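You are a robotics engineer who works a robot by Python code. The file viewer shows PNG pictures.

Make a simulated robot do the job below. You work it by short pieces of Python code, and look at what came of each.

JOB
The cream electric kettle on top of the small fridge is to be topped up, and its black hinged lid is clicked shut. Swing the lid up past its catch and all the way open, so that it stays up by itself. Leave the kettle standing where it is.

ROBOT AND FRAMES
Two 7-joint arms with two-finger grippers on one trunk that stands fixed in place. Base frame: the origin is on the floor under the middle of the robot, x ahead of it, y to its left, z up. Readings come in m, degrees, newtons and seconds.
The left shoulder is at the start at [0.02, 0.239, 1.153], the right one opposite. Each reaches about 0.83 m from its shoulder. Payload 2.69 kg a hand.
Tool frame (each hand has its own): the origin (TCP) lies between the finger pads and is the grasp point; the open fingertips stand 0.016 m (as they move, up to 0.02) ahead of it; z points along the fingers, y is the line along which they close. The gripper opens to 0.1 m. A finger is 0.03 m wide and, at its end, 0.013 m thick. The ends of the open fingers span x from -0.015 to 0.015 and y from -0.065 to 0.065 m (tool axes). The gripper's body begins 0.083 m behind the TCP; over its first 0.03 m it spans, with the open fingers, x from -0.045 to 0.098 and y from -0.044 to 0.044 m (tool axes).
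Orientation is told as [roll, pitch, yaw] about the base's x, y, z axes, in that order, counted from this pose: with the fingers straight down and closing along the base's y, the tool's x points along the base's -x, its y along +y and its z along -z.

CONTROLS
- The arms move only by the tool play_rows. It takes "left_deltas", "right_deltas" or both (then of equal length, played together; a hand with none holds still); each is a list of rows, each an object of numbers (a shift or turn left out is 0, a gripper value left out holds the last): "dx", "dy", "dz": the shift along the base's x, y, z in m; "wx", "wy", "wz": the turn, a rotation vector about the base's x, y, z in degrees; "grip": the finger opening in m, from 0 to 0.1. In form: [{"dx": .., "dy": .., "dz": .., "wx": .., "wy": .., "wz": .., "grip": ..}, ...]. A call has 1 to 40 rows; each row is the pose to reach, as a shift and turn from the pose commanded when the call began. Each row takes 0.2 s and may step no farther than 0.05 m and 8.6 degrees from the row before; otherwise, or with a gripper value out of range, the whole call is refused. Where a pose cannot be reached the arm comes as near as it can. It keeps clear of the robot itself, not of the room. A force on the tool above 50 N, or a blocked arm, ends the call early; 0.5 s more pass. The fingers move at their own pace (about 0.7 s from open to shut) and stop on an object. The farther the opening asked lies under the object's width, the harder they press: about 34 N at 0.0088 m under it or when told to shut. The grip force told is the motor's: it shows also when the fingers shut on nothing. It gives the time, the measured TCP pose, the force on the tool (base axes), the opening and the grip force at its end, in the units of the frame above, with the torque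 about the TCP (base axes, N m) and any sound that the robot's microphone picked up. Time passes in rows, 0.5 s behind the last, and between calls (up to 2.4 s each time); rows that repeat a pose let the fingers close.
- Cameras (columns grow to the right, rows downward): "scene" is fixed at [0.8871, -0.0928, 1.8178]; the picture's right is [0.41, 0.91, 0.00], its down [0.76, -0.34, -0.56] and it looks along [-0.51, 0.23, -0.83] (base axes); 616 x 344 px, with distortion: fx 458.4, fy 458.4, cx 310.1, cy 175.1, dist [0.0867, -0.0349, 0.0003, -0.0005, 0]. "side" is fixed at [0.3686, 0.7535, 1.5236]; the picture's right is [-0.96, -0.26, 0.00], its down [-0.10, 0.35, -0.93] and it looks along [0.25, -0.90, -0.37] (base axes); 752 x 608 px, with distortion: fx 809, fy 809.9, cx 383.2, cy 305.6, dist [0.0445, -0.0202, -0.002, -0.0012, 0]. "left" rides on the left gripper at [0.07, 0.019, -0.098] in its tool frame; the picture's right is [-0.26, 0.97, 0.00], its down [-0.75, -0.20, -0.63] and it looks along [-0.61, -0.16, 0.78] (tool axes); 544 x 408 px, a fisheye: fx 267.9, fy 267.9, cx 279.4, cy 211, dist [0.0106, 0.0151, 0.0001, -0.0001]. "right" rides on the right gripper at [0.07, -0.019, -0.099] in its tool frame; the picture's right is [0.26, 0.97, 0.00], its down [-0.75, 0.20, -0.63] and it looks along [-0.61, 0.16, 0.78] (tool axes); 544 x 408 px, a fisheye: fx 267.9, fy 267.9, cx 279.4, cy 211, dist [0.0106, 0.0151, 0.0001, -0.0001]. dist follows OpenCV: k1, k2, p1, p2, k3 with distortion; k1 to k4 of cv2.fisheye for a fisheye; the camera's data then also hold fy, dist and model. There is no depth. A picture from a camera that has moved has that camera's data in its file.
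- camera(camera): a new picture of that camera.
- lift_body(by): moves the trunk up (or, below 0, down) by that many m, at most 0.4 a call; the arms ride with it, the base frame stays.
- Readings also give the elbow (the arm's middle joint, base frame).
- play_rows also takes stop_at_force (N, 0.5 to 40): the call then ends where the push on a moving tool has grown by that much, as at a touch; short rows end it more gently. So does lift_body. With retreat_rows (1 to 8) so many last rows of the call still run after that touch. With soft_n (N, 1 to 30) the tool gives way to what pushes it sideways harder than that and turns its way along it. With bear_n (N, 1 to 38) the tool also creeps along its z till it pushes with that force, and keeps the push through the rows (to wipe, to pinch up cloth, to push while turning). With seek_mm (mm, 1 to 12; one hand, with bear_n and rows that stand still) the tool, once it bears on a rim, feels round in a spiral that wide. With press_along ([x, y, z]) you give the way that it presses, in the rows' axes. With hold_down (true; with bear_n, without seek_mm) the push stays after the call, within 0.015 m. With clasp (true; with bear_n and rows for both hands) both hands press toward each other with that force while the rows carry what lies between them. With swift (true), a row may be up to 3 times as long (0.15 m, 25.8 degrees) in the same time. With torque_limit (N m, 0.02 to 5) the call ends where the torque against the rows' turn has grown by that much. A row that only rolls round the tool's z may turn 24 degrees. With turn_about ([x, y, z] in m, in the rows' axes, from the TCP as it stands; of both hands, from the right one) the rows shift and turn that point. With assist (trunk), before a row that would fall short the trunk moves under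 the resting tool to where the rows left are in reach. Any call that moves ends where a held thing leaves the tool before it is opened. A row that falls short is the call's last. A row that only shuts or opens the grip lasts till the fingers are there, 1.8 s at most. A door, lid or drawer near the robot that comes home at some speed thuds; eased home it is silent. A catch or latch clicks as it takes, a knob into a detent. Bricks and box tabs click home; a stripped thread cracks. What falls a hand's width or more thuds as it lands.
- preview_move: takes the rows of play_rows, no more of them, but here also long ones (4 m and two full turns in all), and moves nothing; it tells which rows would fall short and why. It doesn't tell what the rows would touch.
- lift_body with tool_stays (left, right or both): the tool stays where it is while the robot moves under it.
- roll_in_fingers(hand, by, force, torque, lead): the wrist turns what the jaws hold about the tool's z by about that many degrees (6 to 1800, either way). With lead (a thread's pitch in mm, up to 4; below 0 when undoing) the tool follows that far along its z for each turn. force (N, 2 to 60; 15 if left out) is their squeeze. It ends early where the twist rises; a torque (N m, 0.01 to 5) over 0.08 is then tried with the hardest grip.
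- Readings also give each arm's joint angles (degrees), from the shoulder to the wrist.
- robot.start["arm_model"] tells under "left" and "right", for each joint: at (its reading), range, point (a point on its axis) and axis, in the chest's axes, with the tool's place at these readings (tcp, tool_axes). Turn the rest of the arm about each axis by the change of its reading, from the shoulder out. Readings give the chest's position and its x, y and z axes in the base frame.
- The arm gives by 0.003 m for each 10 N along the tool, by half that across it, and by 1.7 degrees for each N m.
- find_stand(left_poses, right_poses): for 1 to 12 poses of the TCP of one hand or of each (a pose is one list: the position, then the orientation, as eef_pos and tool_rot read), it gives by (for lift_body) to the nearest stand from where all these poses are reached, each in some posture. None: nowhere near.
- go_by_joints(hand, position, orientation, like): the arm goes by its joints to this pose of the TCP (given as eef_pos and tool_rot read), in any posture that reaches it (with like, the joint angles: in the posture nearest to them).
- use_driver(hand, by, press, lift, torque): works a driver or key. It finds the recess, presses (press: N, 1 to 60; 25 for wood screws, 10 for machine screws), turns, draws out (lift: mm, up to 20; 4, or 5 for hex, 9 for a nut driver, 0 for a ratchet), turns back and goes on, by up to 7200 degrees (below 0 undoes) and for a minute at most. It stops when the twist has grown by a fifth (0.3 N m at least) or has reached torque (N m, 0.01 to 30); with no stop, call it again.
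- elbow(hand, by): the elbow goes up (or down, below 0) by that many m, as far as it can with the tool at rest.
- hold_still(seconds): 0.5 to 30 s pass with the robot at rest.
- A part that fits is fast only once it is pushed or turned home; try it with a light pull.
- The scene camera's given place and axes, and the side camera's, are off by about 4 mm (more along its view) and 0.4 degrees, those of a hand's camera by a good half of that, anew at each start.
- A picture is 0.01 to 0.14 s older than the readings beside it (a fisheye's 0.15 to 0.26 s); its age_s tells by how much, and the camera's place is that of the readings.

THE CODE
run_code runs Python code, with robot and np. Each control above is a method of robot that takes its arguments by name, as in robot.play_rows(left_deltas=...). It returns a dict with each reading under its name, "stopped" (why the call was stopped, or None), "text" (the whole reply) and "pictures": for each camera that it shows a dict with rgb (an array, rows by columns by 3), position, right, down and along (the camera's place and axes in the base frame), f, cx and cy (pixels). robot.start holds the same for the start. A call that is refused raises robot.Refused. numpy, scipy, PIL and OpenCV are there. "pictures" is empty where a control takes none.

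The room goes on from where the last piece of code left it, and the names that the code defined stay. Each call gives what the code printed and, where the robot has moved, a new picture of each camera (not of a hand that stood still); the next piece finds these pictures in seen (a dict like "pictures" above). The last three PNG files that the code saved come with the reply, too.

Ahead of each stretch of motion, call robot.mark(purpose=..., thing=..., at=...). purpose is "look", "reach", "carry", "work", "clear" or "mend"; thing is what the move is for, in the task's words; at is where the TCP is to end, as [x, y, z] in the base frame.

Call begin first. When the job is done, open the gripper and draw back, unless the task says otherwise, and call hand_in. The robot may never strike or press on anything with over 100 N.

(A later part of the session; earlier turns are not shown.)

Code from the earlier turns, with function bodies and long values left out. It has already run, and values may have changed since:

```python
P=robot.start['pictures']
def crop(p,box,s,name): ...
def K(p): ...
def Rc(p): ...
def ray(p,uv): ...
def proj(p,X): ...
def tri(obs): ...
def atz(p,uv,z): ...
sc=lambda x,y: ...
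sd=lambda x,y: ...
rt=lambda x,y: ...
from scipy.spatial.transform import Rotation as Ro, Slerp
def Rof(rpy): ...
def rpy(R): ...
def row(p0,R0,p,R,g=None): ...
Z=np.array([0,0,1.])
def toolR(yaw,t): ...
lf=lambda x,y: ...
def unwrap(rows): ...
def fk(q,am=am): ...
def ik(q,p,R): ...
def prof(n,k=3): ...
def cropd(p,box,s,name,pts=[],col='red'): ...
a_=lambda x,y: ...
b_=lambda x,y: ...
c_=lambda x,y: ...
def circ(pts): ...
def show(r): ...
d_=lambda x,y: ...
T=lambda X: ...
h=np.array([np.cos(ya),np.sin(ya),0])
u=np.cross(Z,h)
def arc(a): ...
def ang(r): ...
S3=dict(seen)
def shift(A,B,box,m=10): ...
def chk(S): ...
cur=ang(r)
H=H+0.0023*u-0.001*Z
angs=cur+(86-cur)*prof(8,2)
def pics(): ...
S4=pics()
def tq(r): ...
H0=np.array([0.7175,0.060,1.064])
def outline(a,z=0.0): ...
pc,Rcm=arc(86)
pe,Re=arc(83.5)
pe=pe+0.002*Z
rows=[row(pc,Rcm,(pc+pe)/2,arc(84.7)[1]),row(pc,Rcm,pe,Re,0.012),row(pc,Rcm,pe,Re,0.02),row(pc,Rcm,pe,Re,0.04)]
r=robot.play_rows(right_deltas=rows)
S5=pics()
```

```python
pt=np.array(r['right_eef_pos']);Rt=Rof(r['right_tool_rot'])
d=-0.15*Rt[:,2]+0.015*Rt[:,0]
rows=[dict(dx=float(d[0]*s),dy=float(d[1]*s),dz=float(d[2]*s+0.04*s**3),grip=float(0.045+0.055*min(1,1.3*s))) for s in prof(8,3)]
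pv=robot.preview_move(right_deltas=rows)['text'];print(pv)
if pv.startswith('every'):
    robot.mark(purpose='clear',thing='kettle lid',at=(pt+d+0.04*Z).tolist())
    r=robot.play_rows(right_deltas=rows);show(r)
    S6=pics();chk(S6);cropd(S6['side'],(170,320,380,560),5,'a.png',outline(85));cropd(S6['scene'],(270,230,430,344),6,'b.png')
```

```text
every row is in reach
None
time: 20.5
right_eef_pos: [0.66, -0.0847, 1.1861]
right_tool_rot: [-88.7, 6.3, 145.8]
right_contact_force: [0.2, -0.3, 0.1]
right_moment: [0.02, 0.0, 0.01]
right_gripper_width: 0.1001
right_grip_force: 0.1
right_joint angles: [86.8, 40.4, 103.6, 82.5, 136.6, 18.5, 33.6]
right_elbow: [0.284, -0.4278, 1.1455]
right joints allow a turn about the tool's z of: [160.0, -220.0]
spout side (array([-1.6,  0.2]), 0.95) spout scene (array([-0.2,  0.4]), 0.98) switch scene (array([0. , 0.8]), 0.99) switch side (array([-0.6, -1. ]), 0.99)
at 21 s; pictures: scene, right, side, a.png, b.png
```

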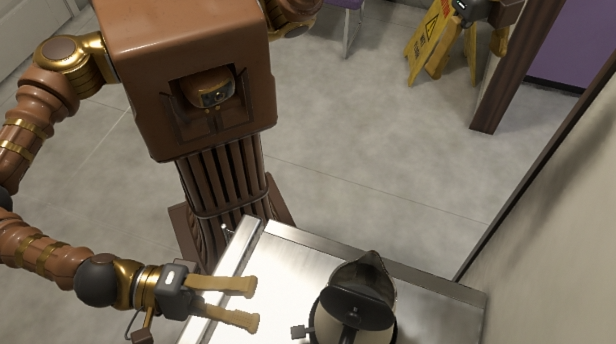

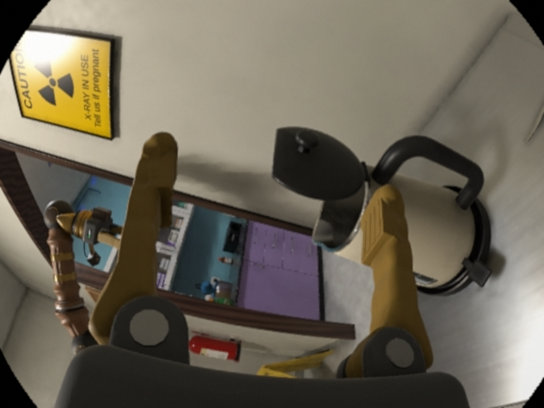

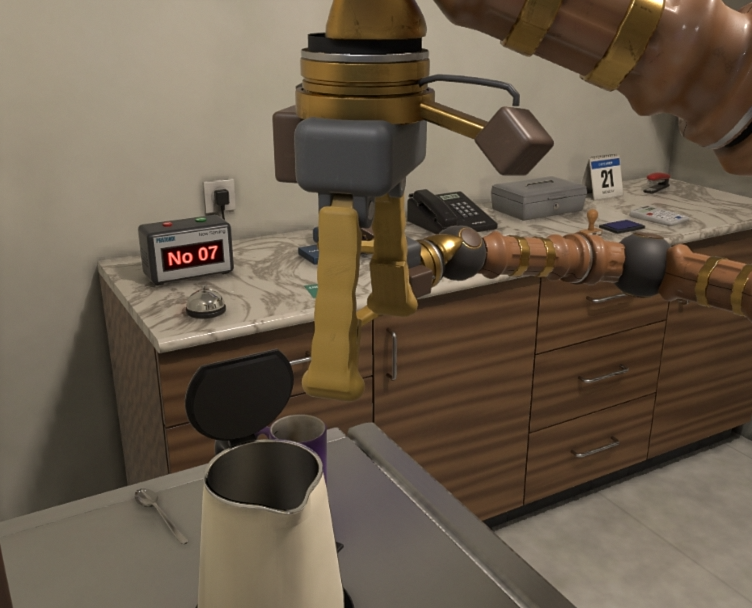

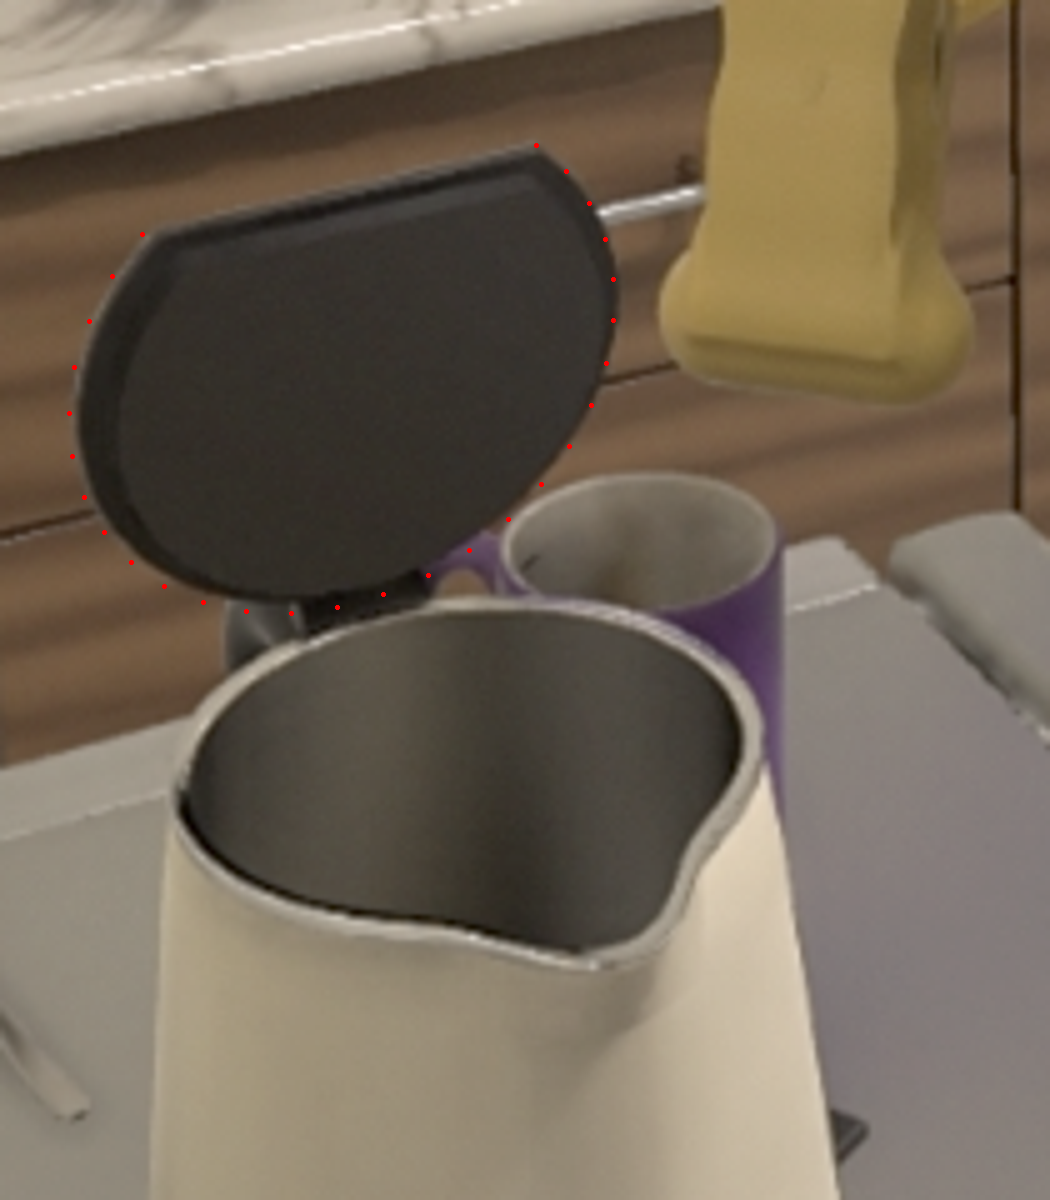

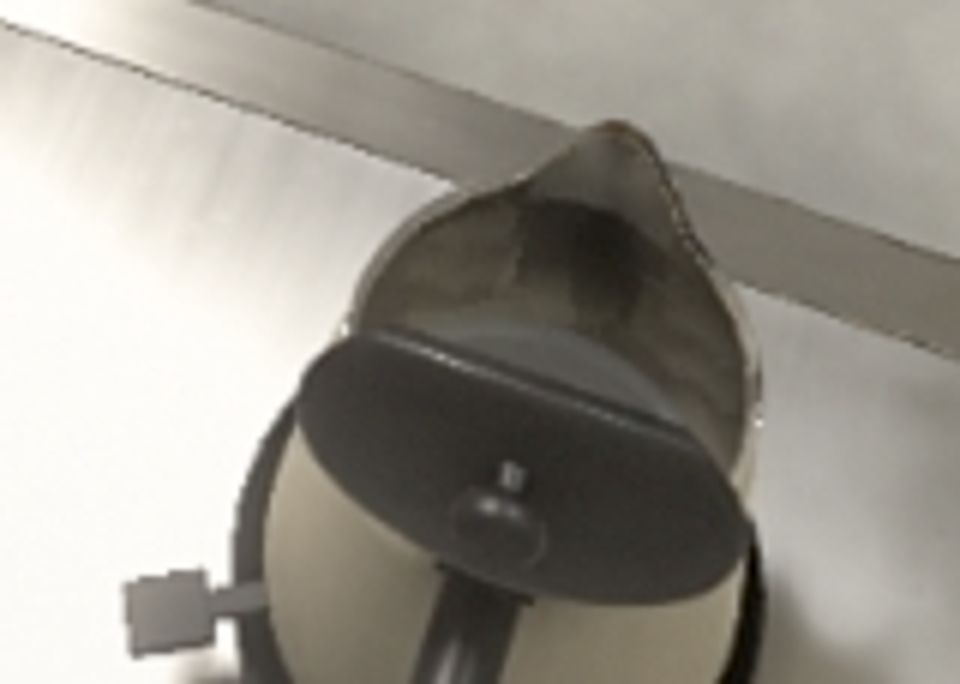

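Request:
hand_in()

```text
Handed in.
```

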